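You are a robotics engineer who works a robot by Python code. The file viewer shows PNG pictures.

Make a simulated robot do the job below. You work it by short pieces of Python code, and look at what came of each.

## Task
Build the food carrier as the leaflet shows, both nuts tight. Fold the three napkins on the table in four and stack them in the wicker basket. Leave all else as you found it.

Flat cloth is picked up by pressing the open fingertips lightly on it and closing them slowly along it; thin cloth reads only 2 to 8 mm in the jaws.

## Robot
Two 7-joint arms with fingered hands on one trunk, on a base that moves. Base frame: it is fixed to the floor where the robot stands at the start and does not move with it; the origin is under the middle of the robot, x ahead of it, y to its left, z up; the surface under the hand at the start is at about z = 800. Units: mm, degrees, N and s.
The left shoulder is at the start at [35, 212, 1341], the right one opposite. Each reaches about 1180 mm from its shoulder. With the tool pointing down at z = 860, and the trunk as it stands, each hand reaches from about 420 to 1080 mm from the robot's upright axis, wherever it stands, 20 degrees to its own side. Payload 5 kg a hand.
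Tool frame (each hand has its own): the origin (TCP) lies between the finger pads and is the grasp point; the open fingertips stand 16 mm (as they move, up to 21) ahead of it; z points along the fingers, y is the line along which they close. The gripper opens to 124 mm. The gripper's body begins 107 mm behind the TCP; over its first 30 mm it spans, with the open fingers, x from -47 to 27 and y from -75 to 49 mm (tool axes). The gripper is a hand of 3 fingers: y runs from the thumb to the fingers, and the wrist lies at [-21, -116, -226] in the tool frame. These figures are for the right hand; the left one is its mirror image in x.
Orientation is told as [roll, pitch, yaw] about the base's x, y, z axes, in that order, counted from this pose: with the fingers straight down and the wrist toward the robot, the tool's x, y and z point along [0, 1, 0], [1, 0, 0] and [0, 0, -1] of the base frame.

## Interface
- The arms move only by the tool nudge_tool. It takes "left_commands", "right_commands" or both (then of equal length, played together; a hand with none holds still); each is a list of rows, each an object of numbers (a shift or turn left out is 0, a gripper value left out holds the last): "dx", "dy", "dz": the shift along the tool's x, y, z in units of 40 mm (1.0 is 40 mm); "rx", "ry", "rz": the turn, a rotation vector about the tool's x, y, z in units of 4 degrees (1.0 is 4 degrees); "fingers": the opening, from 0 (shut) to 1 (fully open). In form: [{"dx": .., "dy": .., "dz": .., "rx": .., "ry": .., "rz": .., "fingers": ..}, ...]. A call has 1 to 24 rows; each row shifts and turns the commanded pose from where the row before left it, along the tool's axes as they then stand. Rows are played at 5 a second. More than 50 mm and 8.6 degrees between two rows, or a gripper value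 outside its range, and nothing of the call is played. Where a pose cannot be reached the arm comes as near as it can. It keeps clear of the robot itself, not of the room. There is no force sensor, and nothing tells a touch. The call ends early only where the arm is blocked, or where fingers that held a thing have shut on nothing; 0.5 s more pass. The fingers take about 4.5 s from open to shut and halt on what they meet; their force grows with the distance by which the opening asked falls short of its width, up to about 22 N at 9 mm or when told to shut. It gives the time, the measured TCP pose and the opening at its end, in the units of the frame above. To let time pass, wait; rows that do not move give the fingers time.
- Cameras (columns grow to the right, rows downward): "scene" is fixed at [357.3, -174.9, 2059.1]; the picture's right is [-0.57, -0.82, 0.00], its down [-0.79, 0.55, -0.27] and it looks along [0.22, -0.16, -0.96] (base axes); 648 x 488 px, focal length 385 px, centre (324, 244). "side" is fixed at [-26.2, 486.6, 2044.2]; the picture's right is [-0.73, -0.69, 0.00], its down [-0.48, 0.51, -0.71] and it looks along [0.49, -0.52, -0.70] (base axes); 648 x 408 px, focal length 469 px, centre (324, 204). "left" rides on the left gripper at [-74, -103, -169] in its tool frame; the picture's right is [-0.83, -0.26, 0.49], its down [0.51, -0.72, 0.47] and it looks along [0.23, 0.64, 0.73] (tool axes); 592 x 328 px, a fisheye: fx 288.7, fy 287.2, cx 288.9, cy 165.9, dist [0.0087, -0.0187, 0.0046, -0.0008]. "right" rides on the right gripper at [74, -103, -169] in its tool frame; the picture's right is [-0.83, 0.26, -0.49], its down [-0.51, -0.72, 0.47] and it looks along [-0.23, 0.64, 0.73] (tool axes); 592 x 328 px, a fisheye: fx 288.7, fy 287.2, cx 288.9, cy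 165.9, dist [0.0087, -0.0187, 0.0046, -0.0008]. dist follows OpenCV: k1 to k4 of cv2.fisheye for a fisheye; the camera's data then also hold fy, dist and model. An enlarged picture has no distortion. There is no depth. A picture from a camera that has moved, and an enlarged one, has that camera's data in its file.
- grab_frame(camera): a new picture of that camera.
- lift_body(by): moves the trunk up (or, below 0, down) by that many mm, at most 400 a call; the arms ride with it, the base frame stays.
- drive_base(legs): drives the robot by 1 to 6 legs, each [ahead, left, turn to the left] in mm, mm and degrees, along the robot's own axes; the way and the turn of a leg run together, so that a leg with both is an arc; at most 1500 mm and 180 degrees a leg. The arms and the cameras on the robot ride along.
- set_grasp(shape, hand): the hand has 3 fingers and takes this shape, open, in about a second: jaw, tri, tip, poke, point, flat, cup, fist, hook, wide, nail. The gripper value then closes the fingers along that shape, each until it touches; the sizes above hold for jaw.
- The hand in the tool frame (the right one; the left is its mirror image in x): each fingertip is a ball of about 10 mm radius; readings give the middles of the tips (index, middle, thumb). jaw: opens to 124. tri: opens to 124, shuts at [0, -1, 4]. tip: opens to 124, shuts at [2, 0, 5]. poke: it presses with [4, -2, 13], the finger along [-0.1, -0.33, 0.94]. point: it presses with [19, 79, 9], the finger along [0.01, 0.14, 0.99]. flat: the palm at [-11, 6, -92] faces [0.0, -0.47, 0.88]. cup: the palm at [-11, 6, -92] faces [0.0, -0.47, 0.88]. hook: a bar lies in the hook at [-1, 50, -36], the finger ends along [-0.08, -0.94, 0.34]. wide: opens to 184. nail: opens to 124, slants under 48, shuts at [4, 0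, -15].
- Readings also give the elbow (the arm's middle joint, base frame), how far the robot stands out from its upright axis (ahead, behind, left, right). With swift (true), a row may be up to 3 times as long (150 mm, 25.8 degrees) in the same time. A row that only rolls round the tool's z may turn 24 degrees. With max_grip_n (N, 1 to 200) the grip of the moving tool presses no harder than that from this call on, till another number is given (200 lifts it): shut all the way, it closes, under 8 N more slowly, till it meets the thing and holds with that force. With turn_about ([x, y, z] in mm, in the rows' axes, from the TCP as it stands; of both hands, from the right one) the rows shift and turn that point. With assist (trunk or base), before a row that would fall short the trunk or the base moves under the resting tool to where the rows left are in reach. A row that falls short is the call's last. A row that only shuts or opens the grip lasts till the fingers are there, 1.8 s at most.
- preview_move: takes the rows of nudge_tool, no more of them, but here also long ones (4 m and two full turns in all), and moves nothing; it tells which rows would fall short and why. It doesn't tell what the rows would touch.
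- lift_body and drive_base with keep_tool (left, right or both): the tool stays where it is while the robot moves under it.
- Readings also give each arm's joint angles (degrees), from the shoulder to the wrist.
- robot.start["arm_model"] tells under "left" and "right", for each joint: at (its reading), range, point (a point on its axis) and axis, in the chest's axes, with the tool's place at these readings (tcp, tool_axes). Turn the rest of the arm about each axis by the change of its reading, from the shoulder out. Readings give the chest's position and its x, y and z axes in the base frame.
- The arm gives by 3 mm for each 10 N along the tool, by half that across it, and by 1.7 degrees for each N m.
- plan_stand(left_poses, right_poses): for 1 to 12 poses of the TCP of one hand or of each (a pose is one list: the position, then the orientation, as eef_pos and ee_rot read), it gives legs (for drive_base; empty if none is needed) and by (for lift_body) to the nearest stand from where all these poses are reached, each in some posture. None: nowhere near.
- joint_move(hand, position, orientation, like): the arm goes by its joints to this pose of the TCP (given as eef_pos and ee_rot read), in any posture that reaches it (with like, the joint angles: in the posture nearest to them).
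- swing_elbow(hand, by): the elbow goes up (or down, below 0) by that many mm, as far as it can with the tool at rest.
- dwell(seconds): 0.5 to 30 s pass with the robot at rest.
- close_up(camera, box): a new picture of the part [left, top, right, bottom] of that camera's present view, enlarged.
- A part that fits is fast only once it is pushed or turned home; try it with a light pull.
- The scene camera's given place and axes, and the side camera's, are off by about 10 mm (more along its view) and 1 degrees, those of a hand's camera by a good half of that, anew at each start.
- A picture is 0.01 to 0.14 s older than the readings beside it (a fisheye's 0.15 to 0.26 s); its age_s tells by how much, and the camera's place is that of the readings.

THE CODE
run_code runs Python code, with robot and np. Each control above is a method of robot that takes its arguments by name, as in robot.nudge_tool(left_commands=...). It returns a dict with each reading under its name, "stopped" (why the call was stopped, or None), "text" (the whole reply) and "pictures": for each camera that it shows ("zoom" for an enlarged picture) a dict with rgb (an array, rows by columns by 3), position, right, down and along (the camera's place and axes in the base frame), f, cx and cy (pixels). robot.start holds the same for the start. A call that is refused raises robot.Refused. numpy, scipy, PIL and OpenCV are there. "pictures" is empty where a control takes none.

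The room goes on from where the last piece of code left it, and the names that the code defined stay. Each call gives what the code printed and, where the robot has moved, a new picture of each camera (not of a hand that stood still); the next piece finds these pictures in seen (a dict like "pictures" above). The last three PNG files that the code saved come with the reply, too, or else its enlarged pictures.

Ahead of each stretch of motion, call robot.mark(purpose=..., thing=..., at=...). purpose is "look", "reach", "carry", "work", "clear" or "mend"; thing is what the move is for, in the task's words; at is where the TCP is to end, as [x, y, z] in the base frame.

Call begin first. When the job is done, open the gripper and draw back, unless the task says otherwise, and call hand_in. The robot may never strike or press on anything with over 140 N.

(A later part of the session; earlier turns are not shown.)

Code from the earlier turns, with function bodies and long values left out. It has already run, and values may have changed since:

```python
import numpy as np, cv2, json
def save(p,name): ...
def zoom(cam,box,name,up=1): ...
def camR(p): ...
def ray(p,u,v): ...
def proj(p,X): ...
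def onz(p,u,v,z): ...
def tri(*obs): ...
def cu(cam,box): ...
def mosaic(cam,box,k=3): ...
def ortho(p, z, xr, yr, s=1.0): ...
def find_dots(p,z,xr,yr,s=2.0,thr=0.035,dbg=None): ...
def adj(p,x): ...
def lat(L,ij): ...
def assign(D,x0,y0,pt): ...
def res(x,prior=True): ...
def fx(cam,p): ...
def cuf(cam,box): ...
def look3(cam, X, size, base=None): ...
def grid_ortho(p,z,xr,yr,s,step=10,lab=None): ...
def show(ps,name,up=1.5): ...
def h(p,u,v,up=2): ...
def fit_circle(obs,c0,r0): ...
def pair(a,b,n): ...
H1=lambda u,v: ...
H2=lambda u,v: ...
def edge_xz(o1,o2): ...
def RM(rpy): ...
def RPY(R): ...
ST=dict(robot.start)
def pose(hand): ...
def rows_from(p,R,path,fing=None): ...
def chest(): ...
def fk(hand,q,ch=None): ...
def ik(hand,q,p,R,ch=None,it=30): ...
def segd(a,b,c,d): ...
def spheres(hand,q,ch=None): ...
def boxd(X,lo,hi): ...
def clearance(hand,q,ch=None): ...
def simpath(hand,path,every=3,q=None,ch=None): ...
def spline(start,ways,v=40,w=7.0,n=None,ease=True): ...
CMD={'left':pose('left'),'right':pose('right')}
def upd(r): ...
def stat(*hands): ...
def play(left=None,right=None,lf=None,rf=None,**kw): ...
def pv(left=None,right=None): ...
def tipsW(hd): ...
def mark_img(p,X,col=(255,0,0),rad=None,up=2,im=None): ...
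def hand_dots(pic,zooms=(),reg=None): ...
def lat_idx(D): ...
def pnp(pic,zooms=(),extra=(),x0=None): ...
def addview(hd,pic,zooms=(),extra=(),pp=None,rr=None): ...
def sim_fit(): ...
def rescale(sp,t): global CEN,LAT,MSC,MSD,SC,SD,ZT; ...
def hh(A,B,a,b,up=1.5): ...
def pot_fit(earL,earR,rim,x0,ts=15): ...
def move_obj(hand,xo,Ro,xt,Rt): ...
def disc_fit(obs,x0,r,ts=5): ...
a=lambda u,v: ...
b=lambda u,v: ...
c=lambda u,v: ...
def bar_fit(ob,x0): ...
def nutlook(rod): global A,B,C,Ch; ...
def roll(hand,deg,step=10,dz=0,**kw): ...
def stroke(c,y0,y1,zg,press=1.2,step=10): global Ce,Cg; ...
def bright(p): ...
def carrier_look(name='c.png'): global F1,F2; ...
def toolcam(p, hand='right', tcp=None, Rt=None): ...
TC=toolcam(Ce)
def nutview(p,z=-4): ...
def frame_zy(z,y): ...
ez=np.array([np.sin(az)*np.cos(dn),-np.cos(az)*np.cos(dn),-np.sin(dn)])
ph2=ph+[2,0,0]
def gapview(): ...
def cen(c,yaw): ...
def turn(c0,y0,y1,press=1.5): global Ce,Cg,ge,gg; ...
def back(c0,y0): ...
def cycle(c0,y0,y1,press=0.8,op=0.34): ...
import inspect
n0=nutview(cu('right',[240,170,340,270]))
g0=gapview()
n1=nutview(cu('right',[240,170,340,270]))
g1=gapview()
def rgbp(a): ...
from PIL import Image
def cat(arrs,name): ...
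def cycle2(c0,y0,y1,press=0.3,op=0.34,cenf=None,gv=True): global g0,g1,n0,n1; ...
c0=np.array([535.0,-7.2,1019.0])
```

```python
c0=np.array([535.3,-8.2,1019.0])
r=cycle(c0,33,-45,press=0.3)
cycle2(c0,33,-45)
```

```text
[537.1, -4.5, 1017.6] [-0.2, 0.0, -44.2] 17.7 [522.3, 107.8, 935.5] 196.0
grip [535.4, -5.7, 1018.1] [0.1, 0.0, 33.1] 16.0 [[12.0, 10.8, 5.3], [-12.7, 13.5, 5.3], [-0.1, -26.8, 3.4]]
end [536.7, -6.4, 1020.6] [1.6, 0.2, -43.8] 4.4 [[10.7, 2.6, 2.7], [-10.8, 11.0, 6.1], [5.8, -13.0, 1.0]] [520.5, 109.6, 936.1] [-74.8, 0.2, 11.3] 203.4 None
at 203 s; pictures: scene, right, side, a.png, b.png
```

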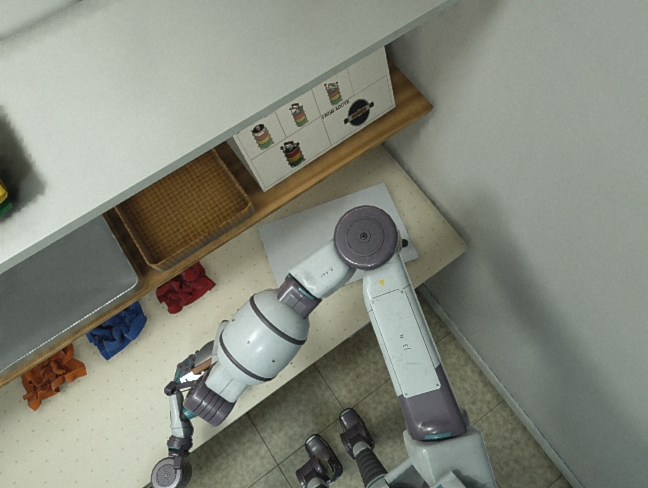

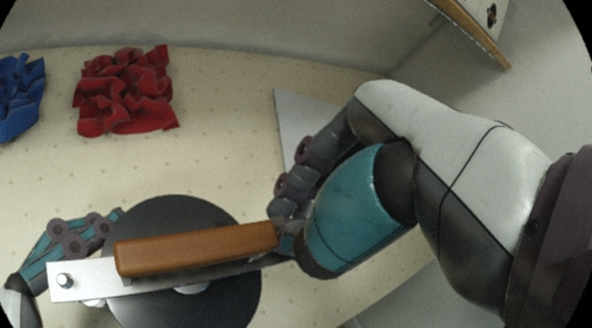

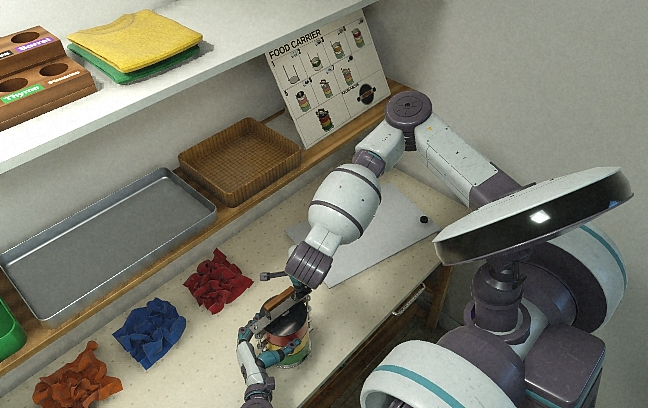

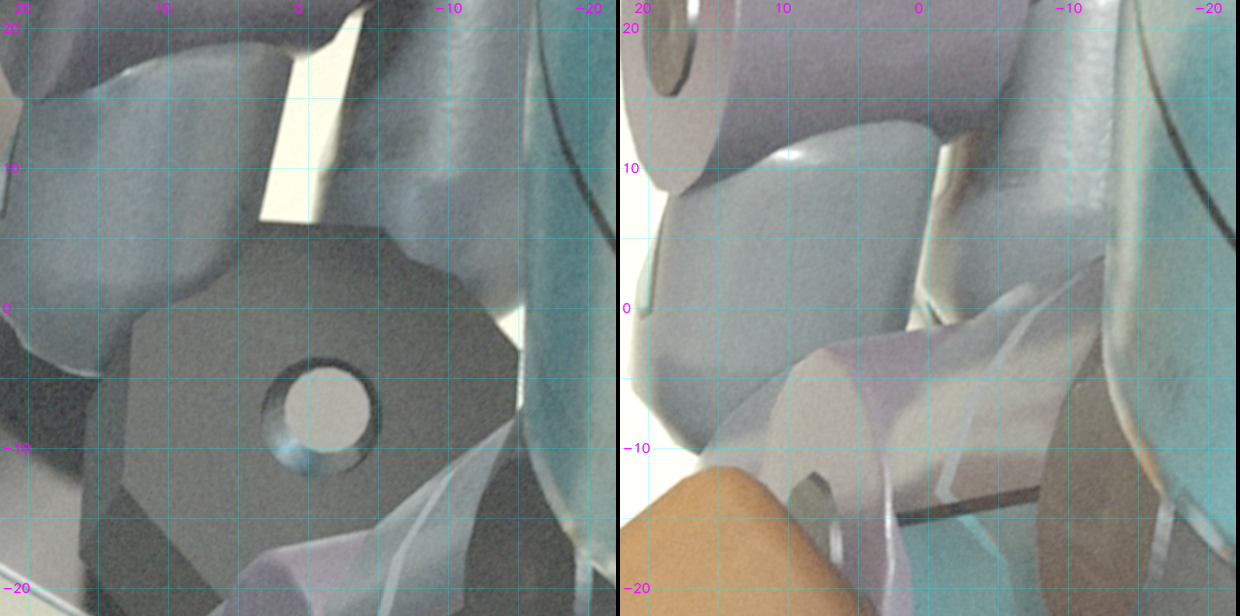

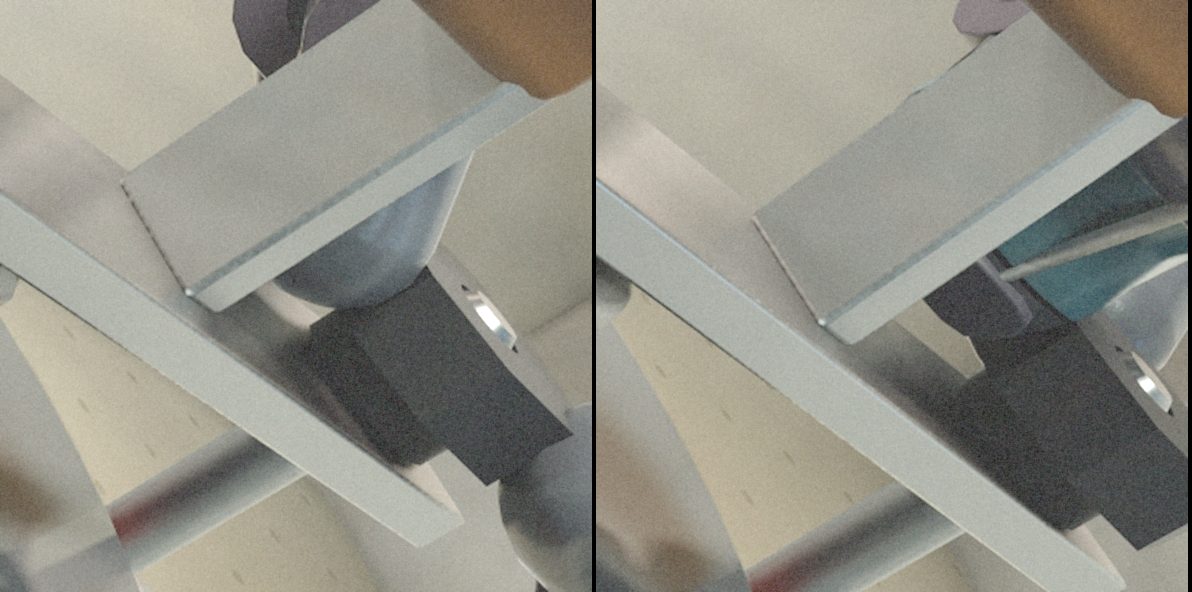

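```python
L=cu('left',[385,180,455,240]); 
Lb=np.clip((L['rgb']/255.)**0.55*255*1.3,0,255).astype(np.uint8)
F2=look3('side',[530,60,960],300); F1=look3('scene',[526,81,1000],300)
Lw=robot.grab_frame(camera='left')['pictures']['left']
cat([Lb,Lw],'a.png'); show([F1,F2],'b.png',1.3); stat()
```

```text
left [520.5, 109.6, 936.1] [-74.8, 0.2, 11.3] w 111.5 E [71.9, 619.1, 1090.0] q [17.7, 61.1, -42.5, 123.2, 136.6, 9.3, -10.3] tips [[-9.8, 65.7, 6.2], [14.7, 64.1, 5.6], [0.7, -61.5, 5.2]] | cmd [522.6 107.3 936. ] [-75.    0.   12.4]
right [536.7, -6.4, 1020.6] [1.6, 0.2, -43.8] w 4.4 E [487.9, -364.0, 1382.1] q [112.0, 22.6, -109.8, 124.9, 63.9, -102.6, 147.3] tips [[10.7, 2.6, 2.7], [-10.8, 11.0, 6.1], [5.8, -13.0, 1.0]] | cmd [ 536.3   -5.7 1018.7] [  0.   0. -45.]
t 203.4 chest [14.9, -0.7, 1346.6] base [2.2, 0.7, -0.0]
at 203 s; pictures: a.png, b.png
```

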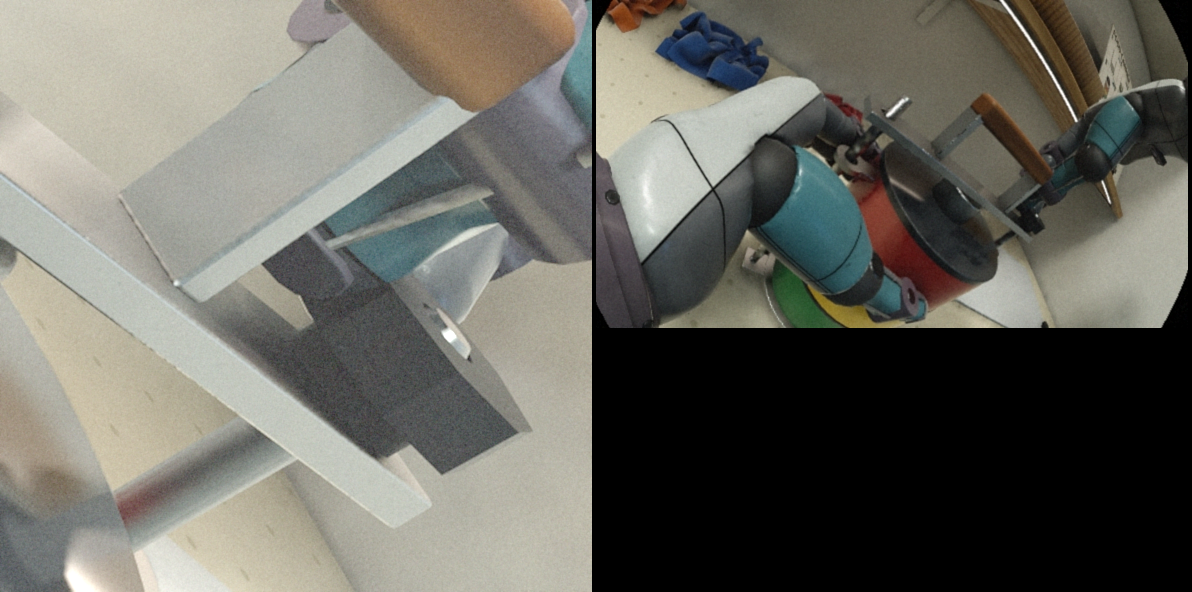

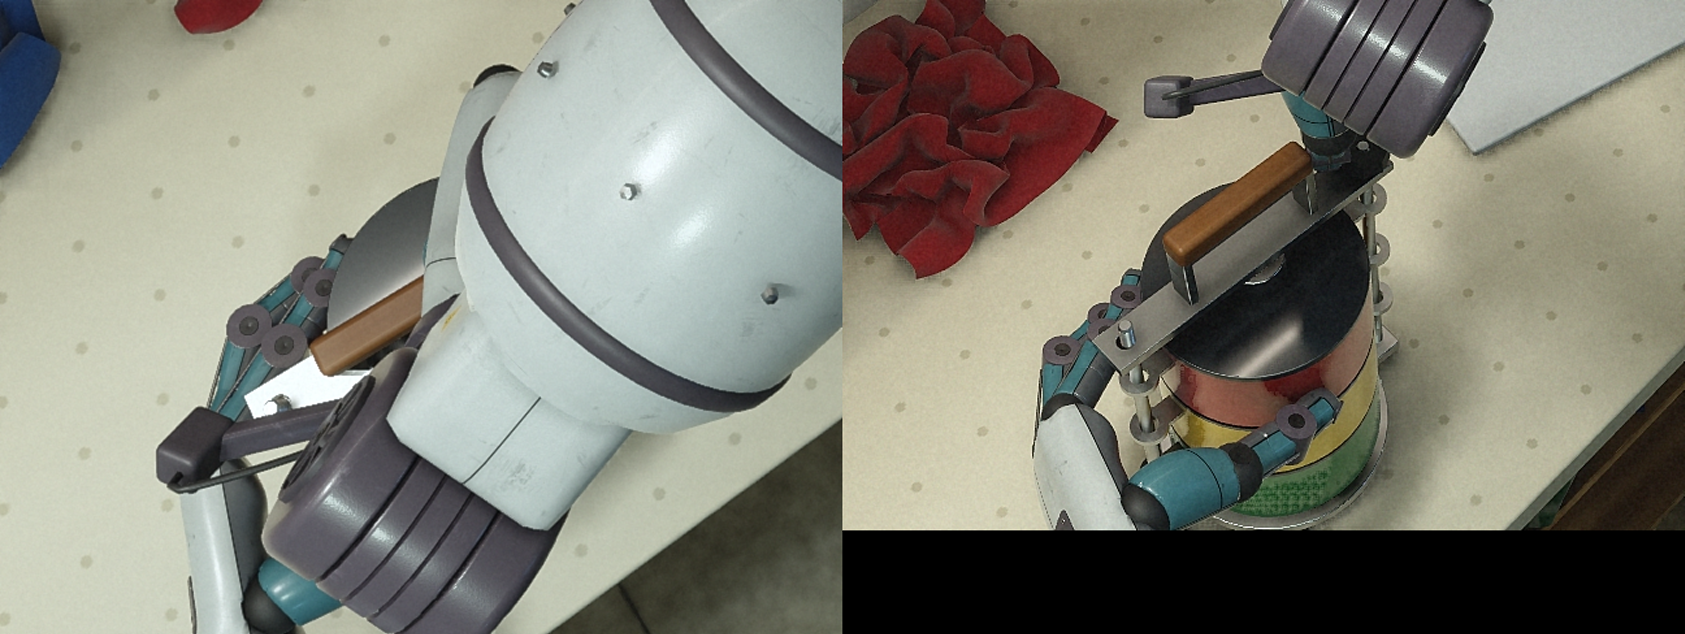

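```python
print(onz(F2,400,112,1012),onz(F2,217.7,250.8,1012.5))
print(onz(F1,278/1.3,402/1.3,1012.5))
G=look3('side',[523,-5,1005],90); G2=look3('side',[520,158,1005],90)
show([bright(G) if False else G,G2],'a.png',1.3)
print(tipsW('right'))
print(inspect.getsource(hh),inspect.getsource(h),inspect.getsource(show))
```

```text
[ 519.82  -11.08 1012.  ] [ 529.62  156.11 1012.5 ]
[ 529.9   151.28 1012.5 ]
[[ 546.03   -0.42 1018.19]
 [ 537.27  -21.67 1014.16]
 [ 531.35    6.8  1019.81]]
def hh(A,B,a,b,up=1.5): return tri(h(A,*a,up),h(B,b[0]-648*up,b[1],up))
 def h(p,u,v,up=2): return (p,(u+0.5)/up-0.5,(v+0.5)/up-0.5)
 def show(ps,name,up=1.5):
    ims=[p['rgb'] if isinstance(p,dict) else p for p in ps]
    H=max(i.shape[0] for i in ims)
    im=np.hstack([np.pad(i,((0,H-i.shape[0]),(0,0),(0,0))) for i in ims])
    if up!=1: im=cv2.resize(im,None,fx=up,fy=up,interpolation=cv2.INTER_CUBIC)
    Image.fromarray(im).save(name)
at 203 s; pictures: a.png
```

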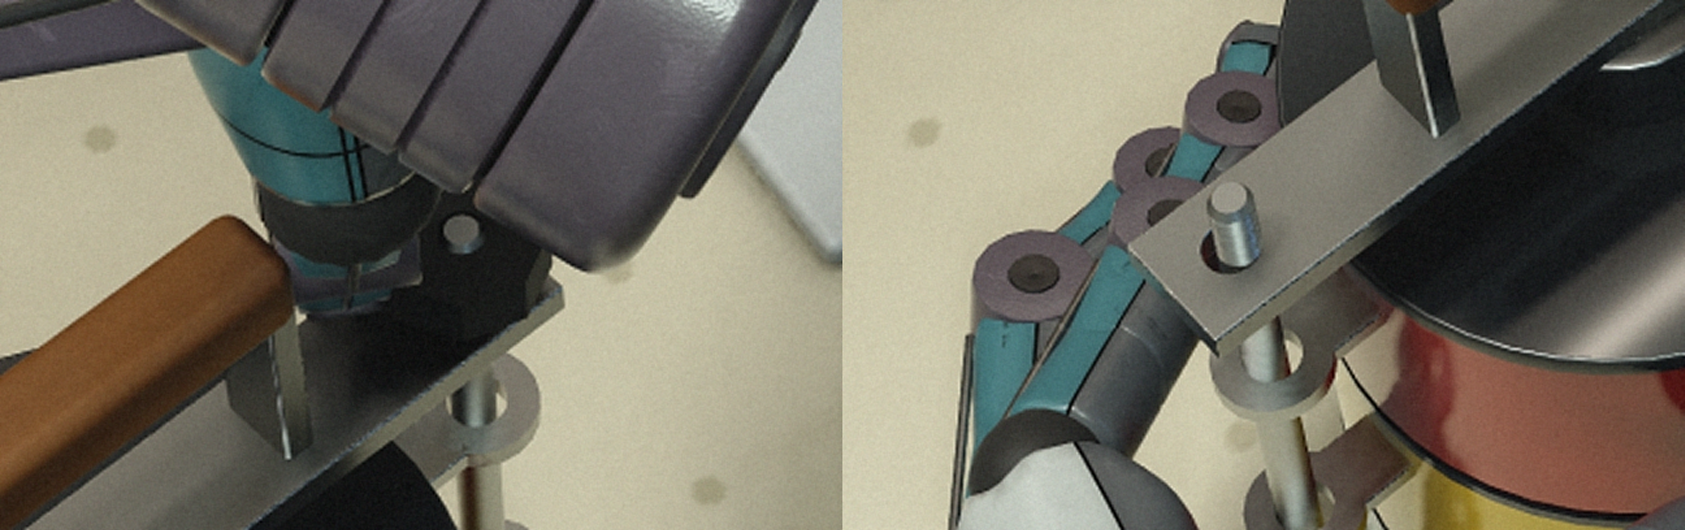

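```python
ims=[]
for k in range(6):
    c=cu('left',[412,205,440,233]); ims.append(c['rgb'].astype(float))
m=np.mean(ims,0)
a=np.clip((m/255.)**0.5*255*1.45,0,255).astype(np.uint8)
b=np.clip((m-10)*5,0,255).astype(np.uint8)
cat([a,b],'a.png')
print([ (j['range']) for j in robot.start['arm_model']['right']['joints']] if 'joints' in robot.start['arm_model']['right'] else robot.start['arm_model']['right'])
```

```text
{'at': [6.57, 80.26, 3.88, 106.03, 67.6, -51.95, 19.38], 'range': [[-66.0, 170.0], [-23.0, 147.0], [-147.0, 147.0], [2.0, 144.0], [-164.0, 164.0], [-115.0, 115.0], [-172.0, 172.0]], 'point': [[20.0, -128.0, 0.0], [20.0, -211.7, 0.0], [22.8, -353.2, -24.1], [64.6, -683.7, -73.9], [207.8, -680.9, -46.8], [490.1, -602.5, 19.1], [533.9, -602.6, -14.0]], 'axis': [[0.0, -1.0, 0.0], [-0.9934, 0.0, -0.1144], [0.0194, -0.9856, -0.168], [-0.1797, -0.1687, 0.9691], [0.9399, 0.2611, 0.2198], [0.1998, -0.943, 0.2661], [0.7973, -0.0014, -0.6036]], 'slides': [False, False, False, False, False, False, False], 'tcp': [663.1, -581.5, -166.1], 'tool_axes': [[0.0005, 1.0, -0.0017], [0.9619, 0.0, 0.2735], [0.2735, -0.0018, -0.9619]]}
at 203 s; pictures: a.png
```

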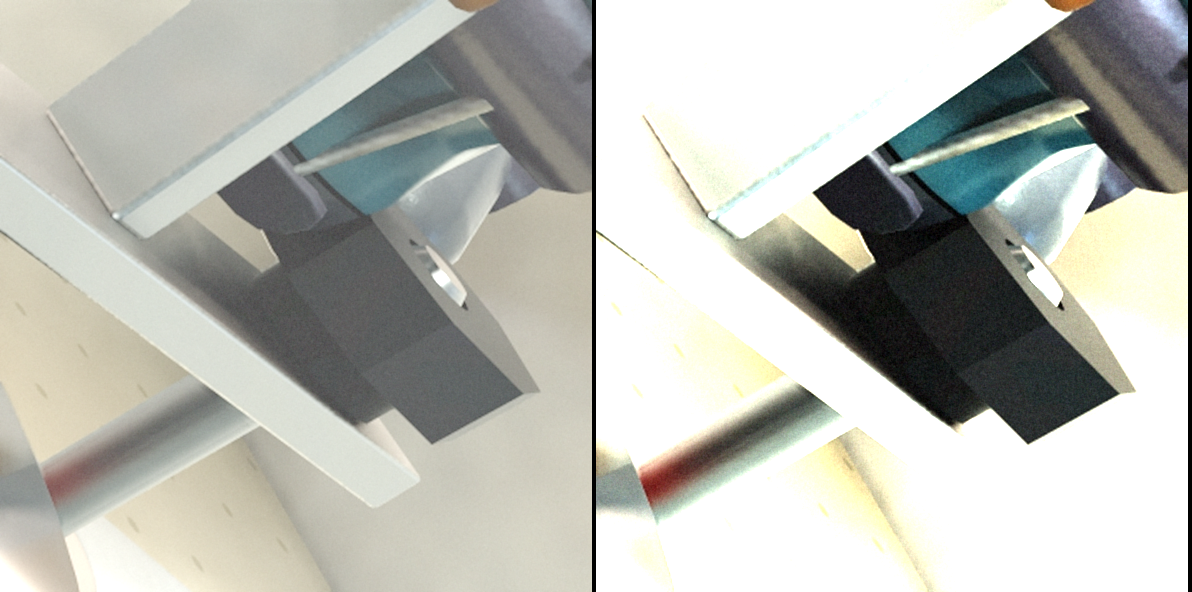

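```python
robot.mark(purpose='mend',thing='nut on the right rod',at=[520.5,-11,1030])
ways=[([537,-7,1028],[0,0,-40]),([527,-11,1032],[0,0,-10]),([520.5,-11,1030],[0,0,25])]
path=spline(CMD['right'],ways,v=12,w=8)
f=[None,0.15,0.25,0.36]+[None]*(len(path)-4)
print(len(path)); 
if pv(right=path):
    r=play(right=path+[path[-1]],rf=f); stat()
    G=look3('side',[523,-8,1005],110); C=cu('right',[210,130,370,300]); G2=look3('side',[525,156,1005],90)
    show([G,C],'a.png',1.3); show([G2],'b.png',1)
```

```text
10
every row is in reach
right fingertips at the last pose, as now bent (base frame): [[518.0, 2.0, 1026.0], [536.0, -15.0, 1023.0], [507.0, -9.0, 1028.0]]
left [521.5, 108.8, 935.4] [-75.0, -0.2, 12.3] w 109.1 E [70.8, 616.9, 1087.0] q [17.5, 60.7, -42.6, 123.6, 136.4, 10.7, -10.7] tips [[-6.8, 63.8, 5.6], [16.4, 62.0, 5.4], [-0.3, -59.3, 4.4]] | cmd [522.6 107.3 936. ] [-75.    0.   12.4]
right [520.6, -9.0, 1029.7] [-0.1, 0.0, 25.2] w 43.5 E [418.9, -485.9, 1427.1] q [120.6, 38.6, -119.6, 134.9, 43.7, -59.9, 87.8] tips [[11.7, 31.0, 4.3], [-12.4, 32.1, 4.8], [0.4, -32.9, 3.8]] | cmd [ 520.5  -11.  1030. ] [ 0.  0. 25.]
t 206.0 chest [15.5, 0.7, 1346.0] base [2.2, 0.7, -0.0]
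at 206 s; pictures: scene, right, side, a.png, b.png
```

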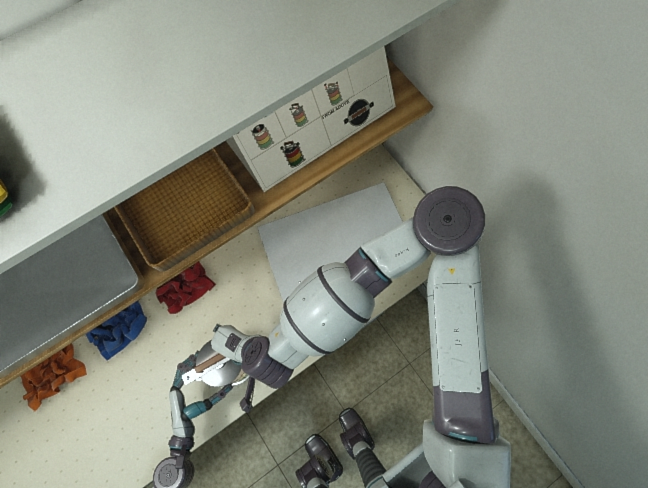

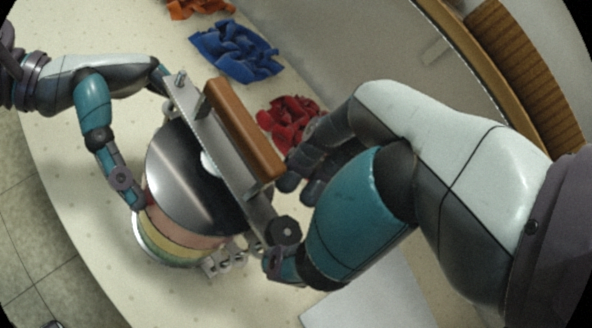

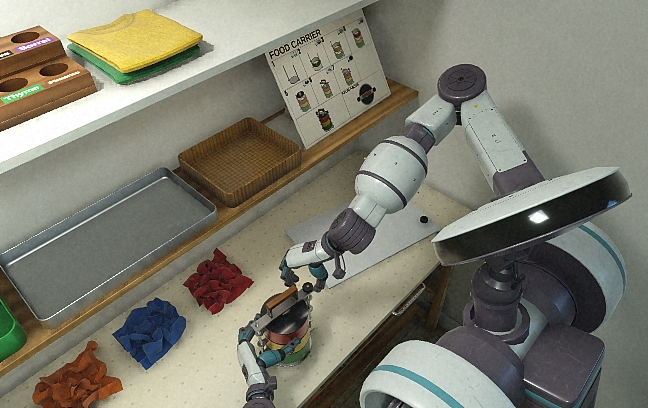

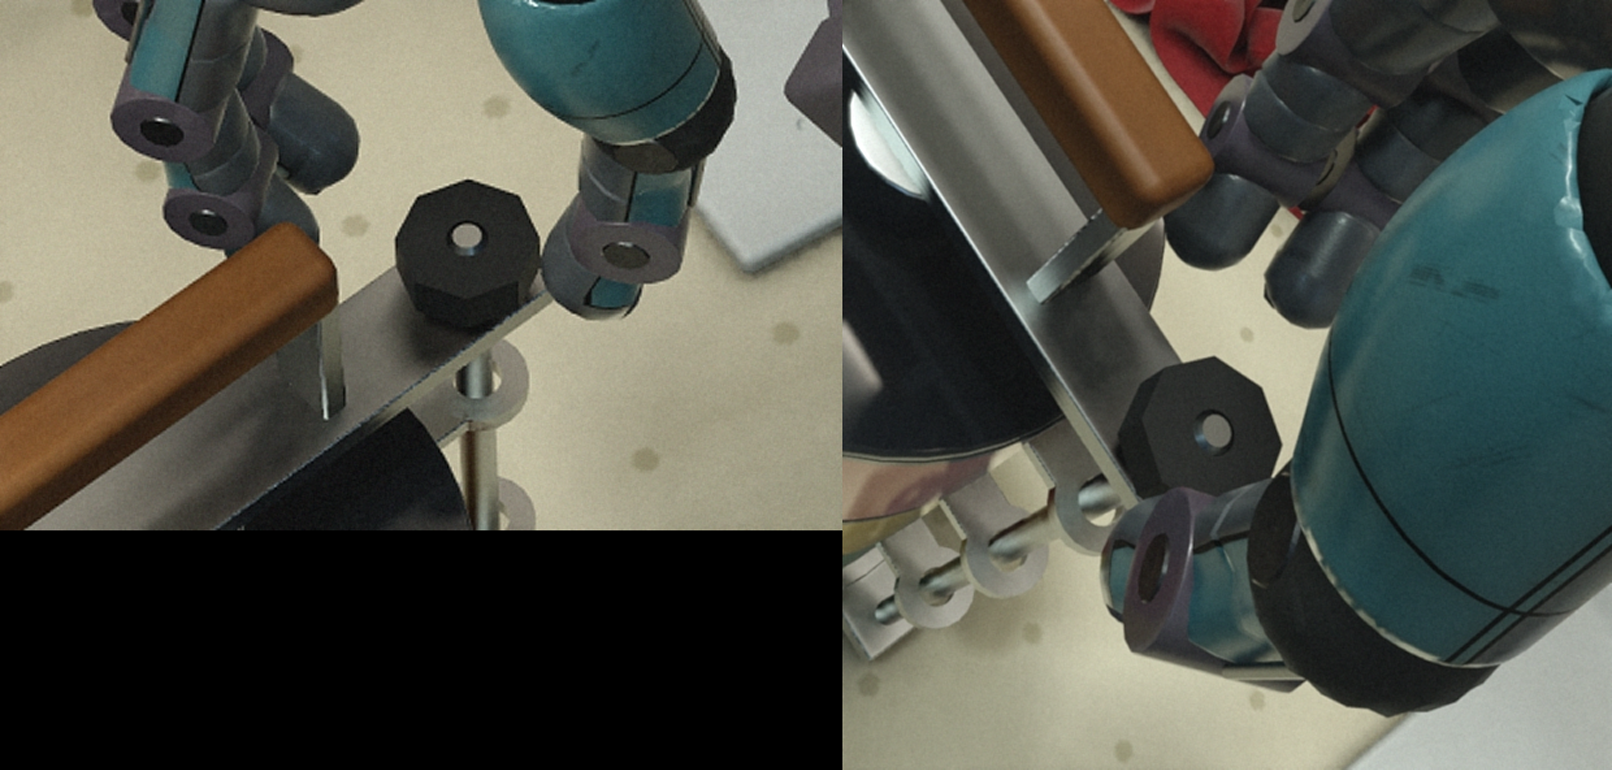

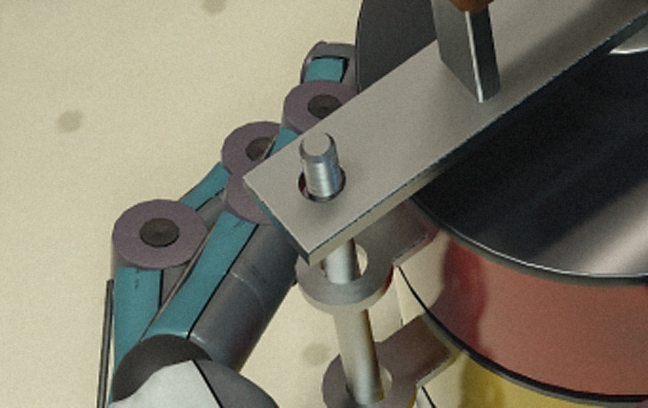

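```python
xx,sg,n,m=pnp(robot.grab_frame(camera='right')['pictures']['right'],(C,)); Ch=adj(C,xx); print(xx,sg,n)
og=h(G,468,236,1.3); oc=((Ch,)+h(C,1217-648*1.3,431,1.3)[1:])
print('tri',tri(og,oc))
print('side only',onz(*og,1011.5),' hand told',onz(C,*oc[1:],1011.5),'hand adj',onz(Ch,*oc[1:],1011.5))
print('left rod',onz(G2,317,143,1012.5))
print(tipsW('left'))
print(ph2,ez)
nv=nutview(cu('right',[240,170,340,290]),z=18); cat([nv],'a.png')
```

```text
[-0.64 -3.    1.76 -1.09  0.95  0.28] [1.12 0.84 0.62 0.1  0.15 0.05] 22
tri (array([ 519.31,  -17.86, 1010.23]), [0.8, 0.8])
side only [ 517.77  -16.75 1011.5 ]  hand told [ 522.93  -12.02 1011.5 ] hand adj [ 519.42  -18.01 1011.5 ]
left rod [ 533.72  149.45 1012.5 ]
[[585.34 115.38 940.74]
 [582.34 121.07 918.38]
 [464.49  91.94 934.34]]
[522.56 107.3  936.04] [ 0.21 -0.94 -0.26]
at 206 s; pictures: a.png
```

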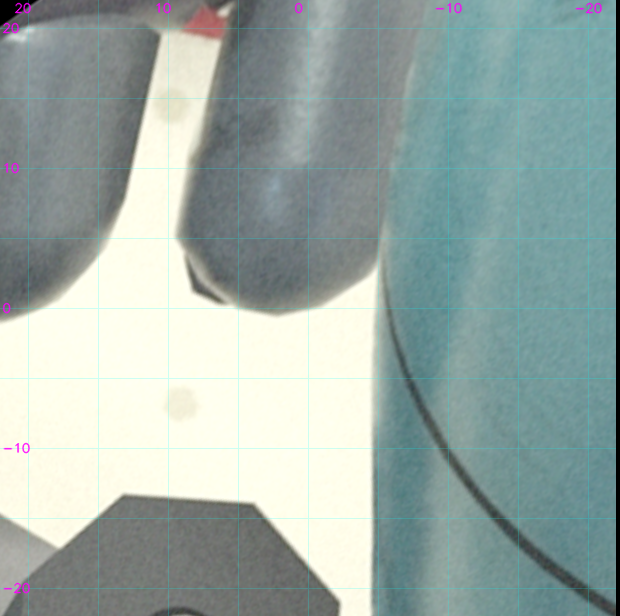

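```python
def nutview2(z,rng=30,box=[230,170,350,290]):
    p=cu('right',box)
    q=dict(TC); q['rgb']=np.clip((p['rgb']/255.)**0.5*255*1.2,0,255).astype(np.uint8)
    for k in('f','cx','cy'): q[k]=p[k]
    return p
print({k:v for k,v in TC.items() if k!='rgb'})
def tool_pt(C,u,v,z):
    # point in tool frame (x,y) at tool depth z, using told camera
    P,R=pose('right'); o=R.T@(np.array(C['position'])-P); d=R.T@ray(C,u,v) if np.shape(ray(C,u,v))==(3,) else None
    return o,d
print(tool_pt(C,*oc[1:],19))
```

```text
{'position': array([-106.43,   72.74,  170.87]), 'right': array([ 0.28, -0.82,  0.5 ]), 'down': array([-0.73, -0.52, -0.45]), 'along': array([ 0.63, -0.24, -0.74]), 'f': 1604.7, 'cx': 289.2, 'cy': -22.8, 'age_s': 0.233}
(array([  73.6 , -103.49, -169.03]), None)
at 206 s; pictures: none, as the robot has not moved
```

```python
def nutv(z,rng=25,s=12):
    p=cu('right',[240,170,340,270])
    q=dict(TC); q['rgb']=np.clip((p['rgb']/255.)**0.5*255*1.2,0,255).astype(np.uint8)
    for k in('f','cx','cy'): q[k]=p[k]
    return grid_ortho(q,z,(-rng,rng),(-rng,rng),s,5,10)
cat([nutv(-19.4)],'a.png')
cc=np.array([526.5,65.8]); psi=-7
pL=np.r_[cc+14*np.array([-np.sin(np.radians(psi)),np.cos(np.radians(psi))])+[2,4],935]
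RL=RM([-75,0,psi]); print(pL,RL[:,2])
mid=np.r_[cc+36*np.array([-np.sin(np.radians(2)),np.cos(np.radians(2))])+[2,4],937]
lp=spline(CMD['left'],[(mid,[-75,0,2]),(pL,RL)],v=14,w=6)
print(len(lp)); pv(left=lp); print(simpath('left',lp,2))
```

```text
[530.21  83.7  935.  ] [-0.12 -0.96 -0.26]
5
every row is in reach
left fingertips at the last pose, as now bent (base frame): [[593.0, 68.0, 940.0], [592.0, 75.0, 918.0], [470.0, 87.0, 934.0]]
0 [524. 107. 937.] err 0 q [ 19.  61. -43. 122. 137.   7. -10.] E [  78.  618. 1089.] [(11, 'rodL', 'hand'), (105, 'table', 'fore')]
2 [528. 102. 937.] err 0 q [ 24.  60. -44. 117. 137.  -7. -10.] E [ 100.  616. 1089.] [(10, 'rodL', 'hand'), (105, 'table', 'fore')]
4 [530.  84. 935.] err 0 q [ 30.  59. -48. 114. 136. -13.  -9.] E [ 125.  608. 1084.] [(2, 'rodL', 'hand'), (104, 'table', 'fore')]
[ 29.75  58.82 -47.91 114.4  136.19 -12.88  -9.01]
at 206 s; pictures: scene, side, a.png
```

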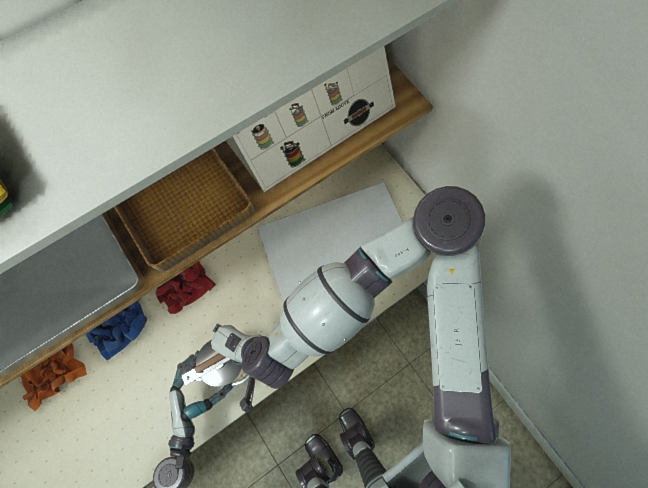

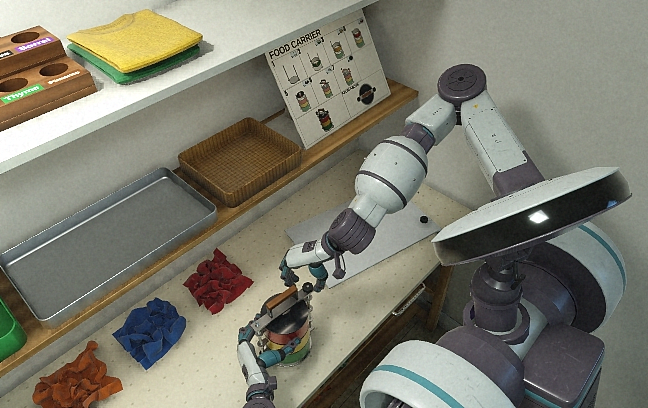

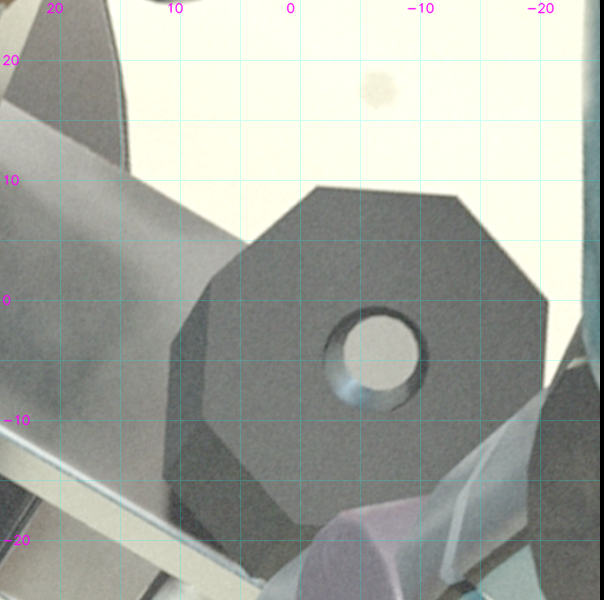

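```python
psi=-7
pL=np.r_[cc+20*np.array([-np.sin(np.radians(psi)),np.cos(np.radians(psi))])+[2,4],935]
RL=RM([-75,0,psi])
robot.mark(purpose='mend',thing='food carrier (steady it)',at=pL.tolist())
lp=[CMD['left']]+spline(CMD['left'],[(mid,[-75,0,2]),(pL,RL)],v=14,w=6)
r=play(left=lp+[lp[-1]],lf=[0.82]); stat('left')
F2=look3('side',[528,90,960],280); Cc=cu('right',[0,20,300,290])
show([F2,Cc],'a.png',1.3)
```

```text
left [531.2, 90.2, 935.7] [-75.1, 0.0, -6.9] w 150.3 E [122.0, 609.2, 1087.0] q [29.1, 59.2, -46.9, 114.2, 137.9, -13.5, -10.4] tips [[-7.8, 85.8, -3.6], [14.8, 84.8, -2.6], [0.7, -85.6, -4.5]] | cmd [530.9  89.7 935. ] [-75.   0.  -7.]
t 209.3 chest [15.9, 0.1, 1345.7] base [2.2, 0.7, -0.0]
at 209 s; pictures: scene, left, side, a.png
```

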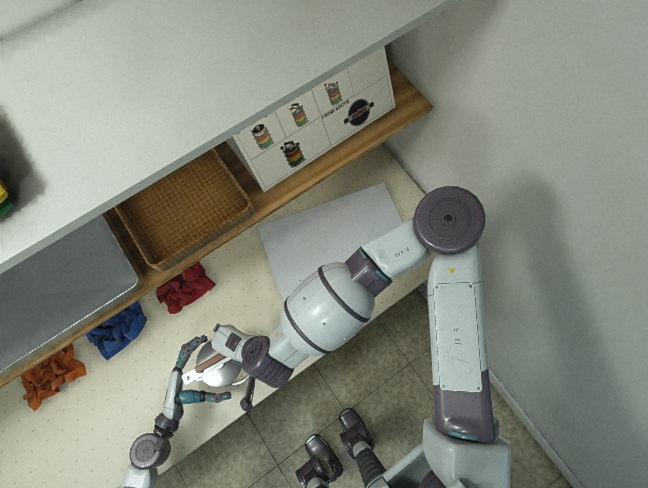

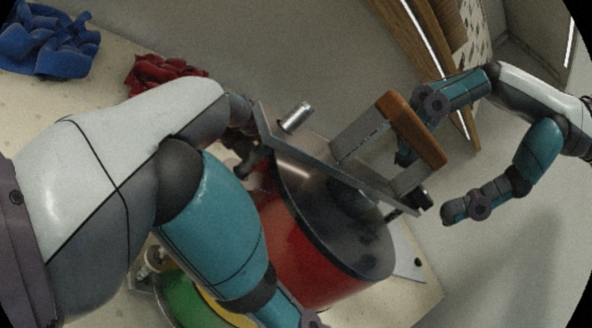

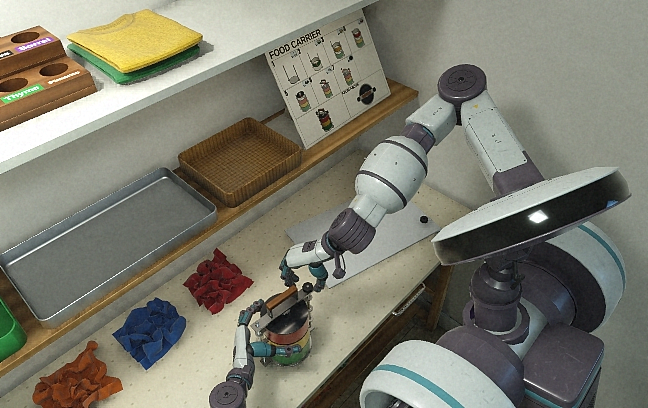

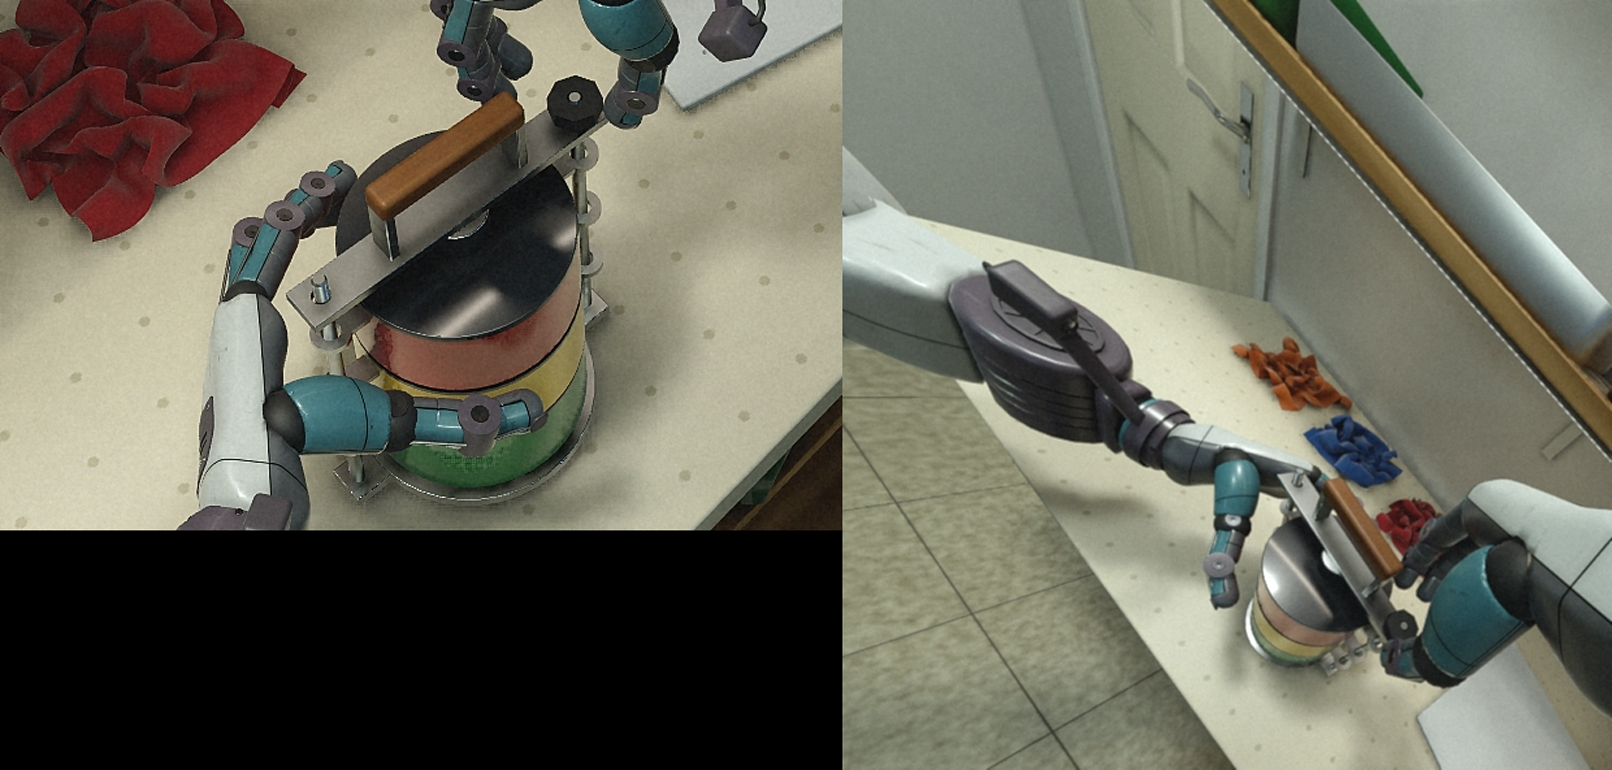

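```python
r=play(left=[CMD['left']],lf=[0.0],max_grip_n=20); stat()
G=look3('side',[519,-17,1005],110); G2=look3('side',[533,150,1005],90)
cat([nutv(-19.4)],'a.png'); show([G,G2],'b.png',1)
```

```text
left [532.3, 91.6, 935.3] [-75.1, 0.0, -6.8] w 116.3 E [122.0, 608.9, 1086.0] q [29.0, 59.2, -46.8, 114.1, 138.0, -13.6, -10.5] tips [[-7.9, 69.5, 5.1], [15.8, 67.6, 4.7], [0.1, -72.0, 1.8]] | cmd [530.9  89.7 935. ] [-75.   0.  -7.]
right [521.1, -8.9, 1029.4] [0.0, 0.0, 25.1] w 43.5 E [419.0, -485.9, 1426.1] q [120.6, 38.7, -119.6, 134.9, 43.7, -59.8, 87.8] tips [[11.7, 31.0, 4.3], [-12.4, 32.1, 4.8], [0.4, -32.9, 3.8]] | cmd [ 520.5  -11.  1030. ] [ 0.  0. 25.]
t 211.4 chest [16.4, 0.4, 1345.7] base [2.2, 0.7, -0.0]
at 211 s; pictures: scene, left, side, a.png, b.png
```

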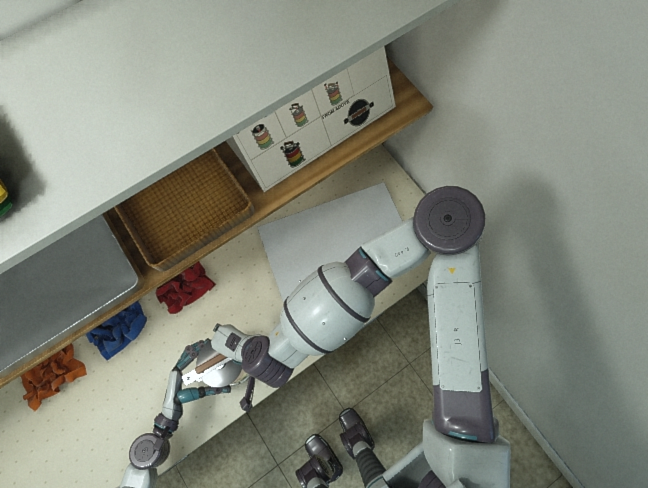

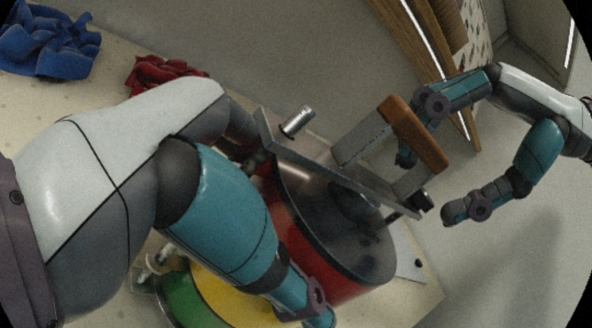

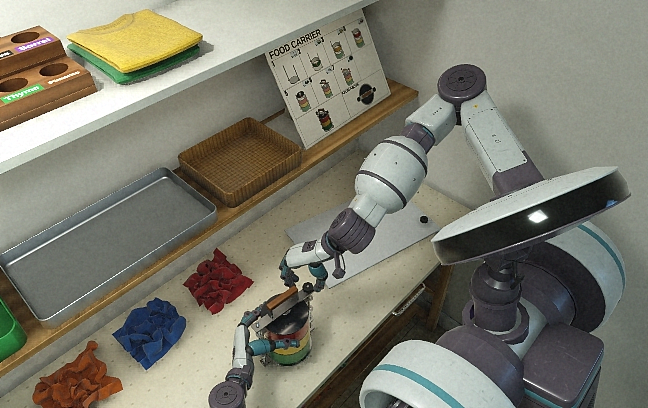

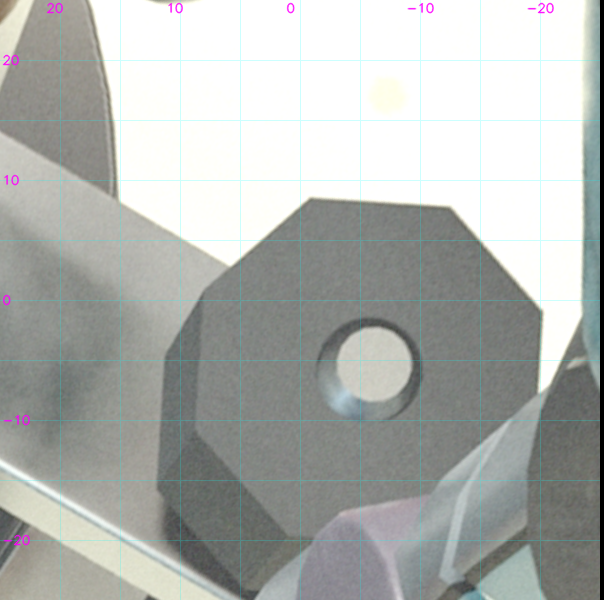

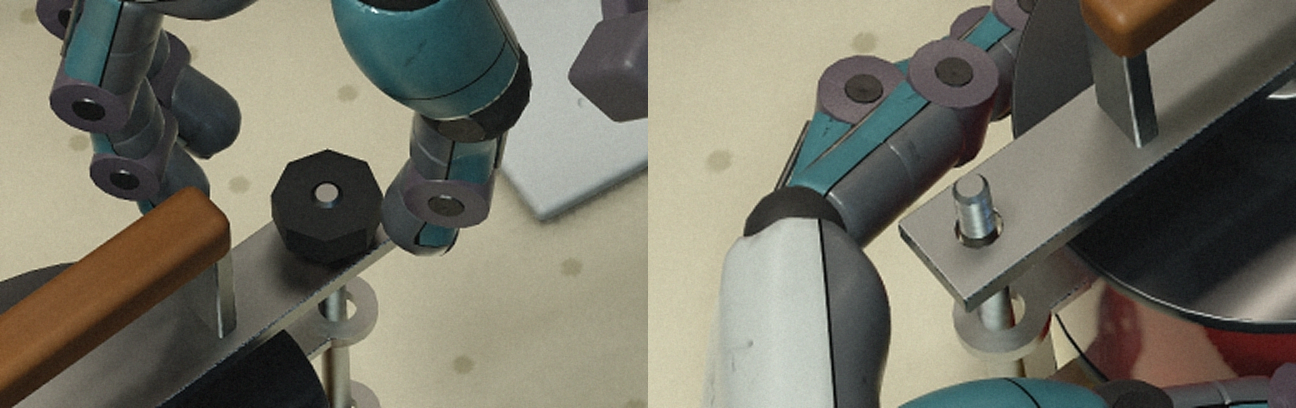

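```python
CMD['right']=pose('right')
robot.mark(purpose='work',thing='nut on the right rod',at=[519.9,-15.8,1018.5])
a=np.array([519.7,-15.9,1018.6]); Y=lambda y:RM([0,0,y])
r=play(right=[(a+[0,1,7],Y(25)),(a,Y(25)),(a,Y(25))],rf=[None,None,0.0],max_grip_n=200)
print('grip',ST['right_eef_pos'],ST['right_ee_rot'],ST['right_width'],ST['right_fingertips'])
def gapview():
    P=proj(robot.grab_frame(camera='left')['pictures']['left'],np.array([NUTP+[2,4,-4]]))
    u,v=np.ravel(P)[:2]
    c=cu('left',[int(u-17),int(v-17),int(u+17),int(v+17)]); return np.clip((c['rgb']/255.)**0.55*255*1.3,0,255).astype(np.uint8)
NUTP=np.array([519,-17,1005.])
n0=nutv(-8.3); g0=gapview(); cat([n0,g0],'a.png')
```

```text
grip [519.6, -15.9, 1017.8] [0.0, -0.1, 25.0] 19.4 [[12.6, 15.6, 4.7], [-12.4, 15.0, 3.7], [-0.3, -23.5, 3.0]]
at 214 s; pictures: scene, right, side, a.png
```

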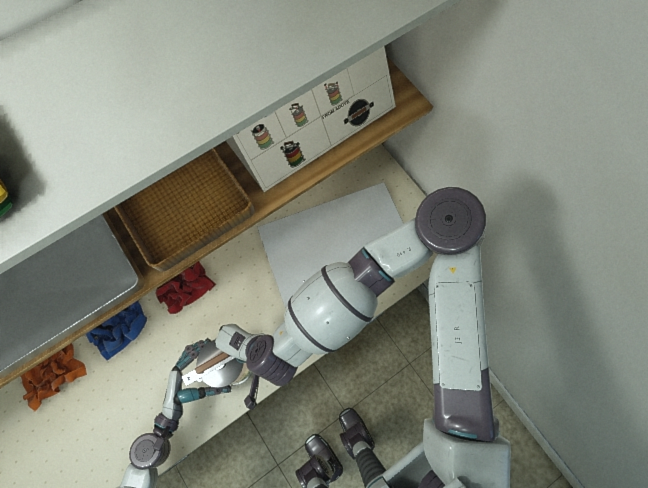

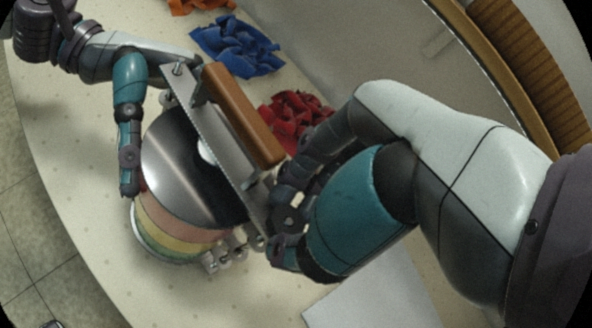

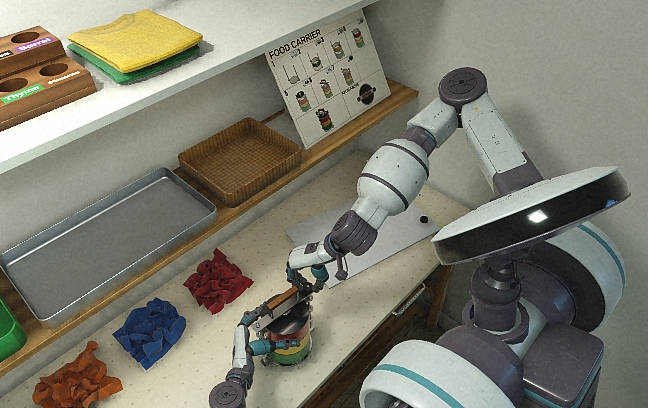

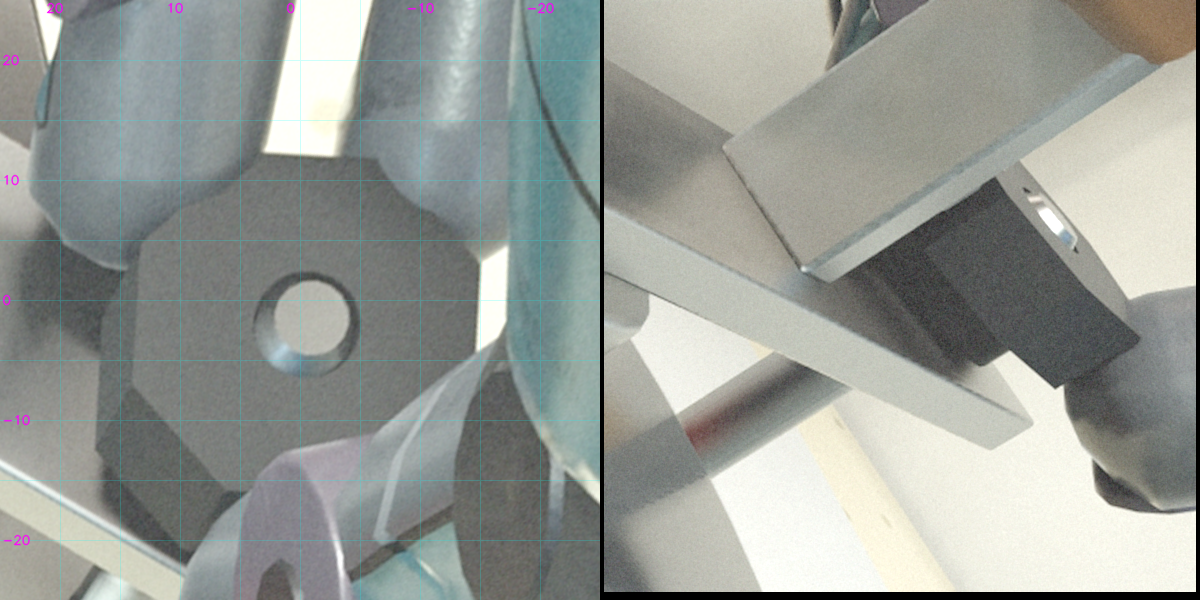

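```python
def cenR(c,yaw,y0=25): return np.array(c,float)+np.array([0.5,1.2,0])*(y0-yaw)/78
path=[(cenR(a,y),Y(y)) for y in np.linspace(25,-15,6)[1:]]
r=play(right=path+[path[-1]]); stat()
n1=nutv(-8.3); g1=gapview(); cat([n1,g1],'a.png')
```

```text
left [532.1, 90.9, 935.5] [-75.1, -0.1, -6.6] w 114.6 E [121.1, 609.0, 1086.1] q [28.8, 59.1, -46.6, 114.1, 137.9, -13.4, -10.6] tips [[-7.6, 68.1, 4.5], [15.4, 65.5, 4.8], [-0.1, -71.1, 3.1]] | cmd [530.9  89.7 935. ] [-75.   0.  -7.]
right [518.6, -17.1, 1018.2] [0.0, 0.0, -14.7] w 15.3 E [464.1, -420.2, 1393.1] q [114.3, 29.7, -113.7, 133.5, 50.2, -90.3, 123.7] tips [[13.3, 14.9, 4.6], [-13.5, 13.6, 3.0], [-8.5, -21.9, 2.2]] | cmd [ 520.   -15.3 1018.6] [  0.   0. -15.]
t 215.7 chest [15.5, -0.5, 1346.2] base [2.1, 0.7, -0.0]
at 216 s; pictures: scene, right, side, a.png
```

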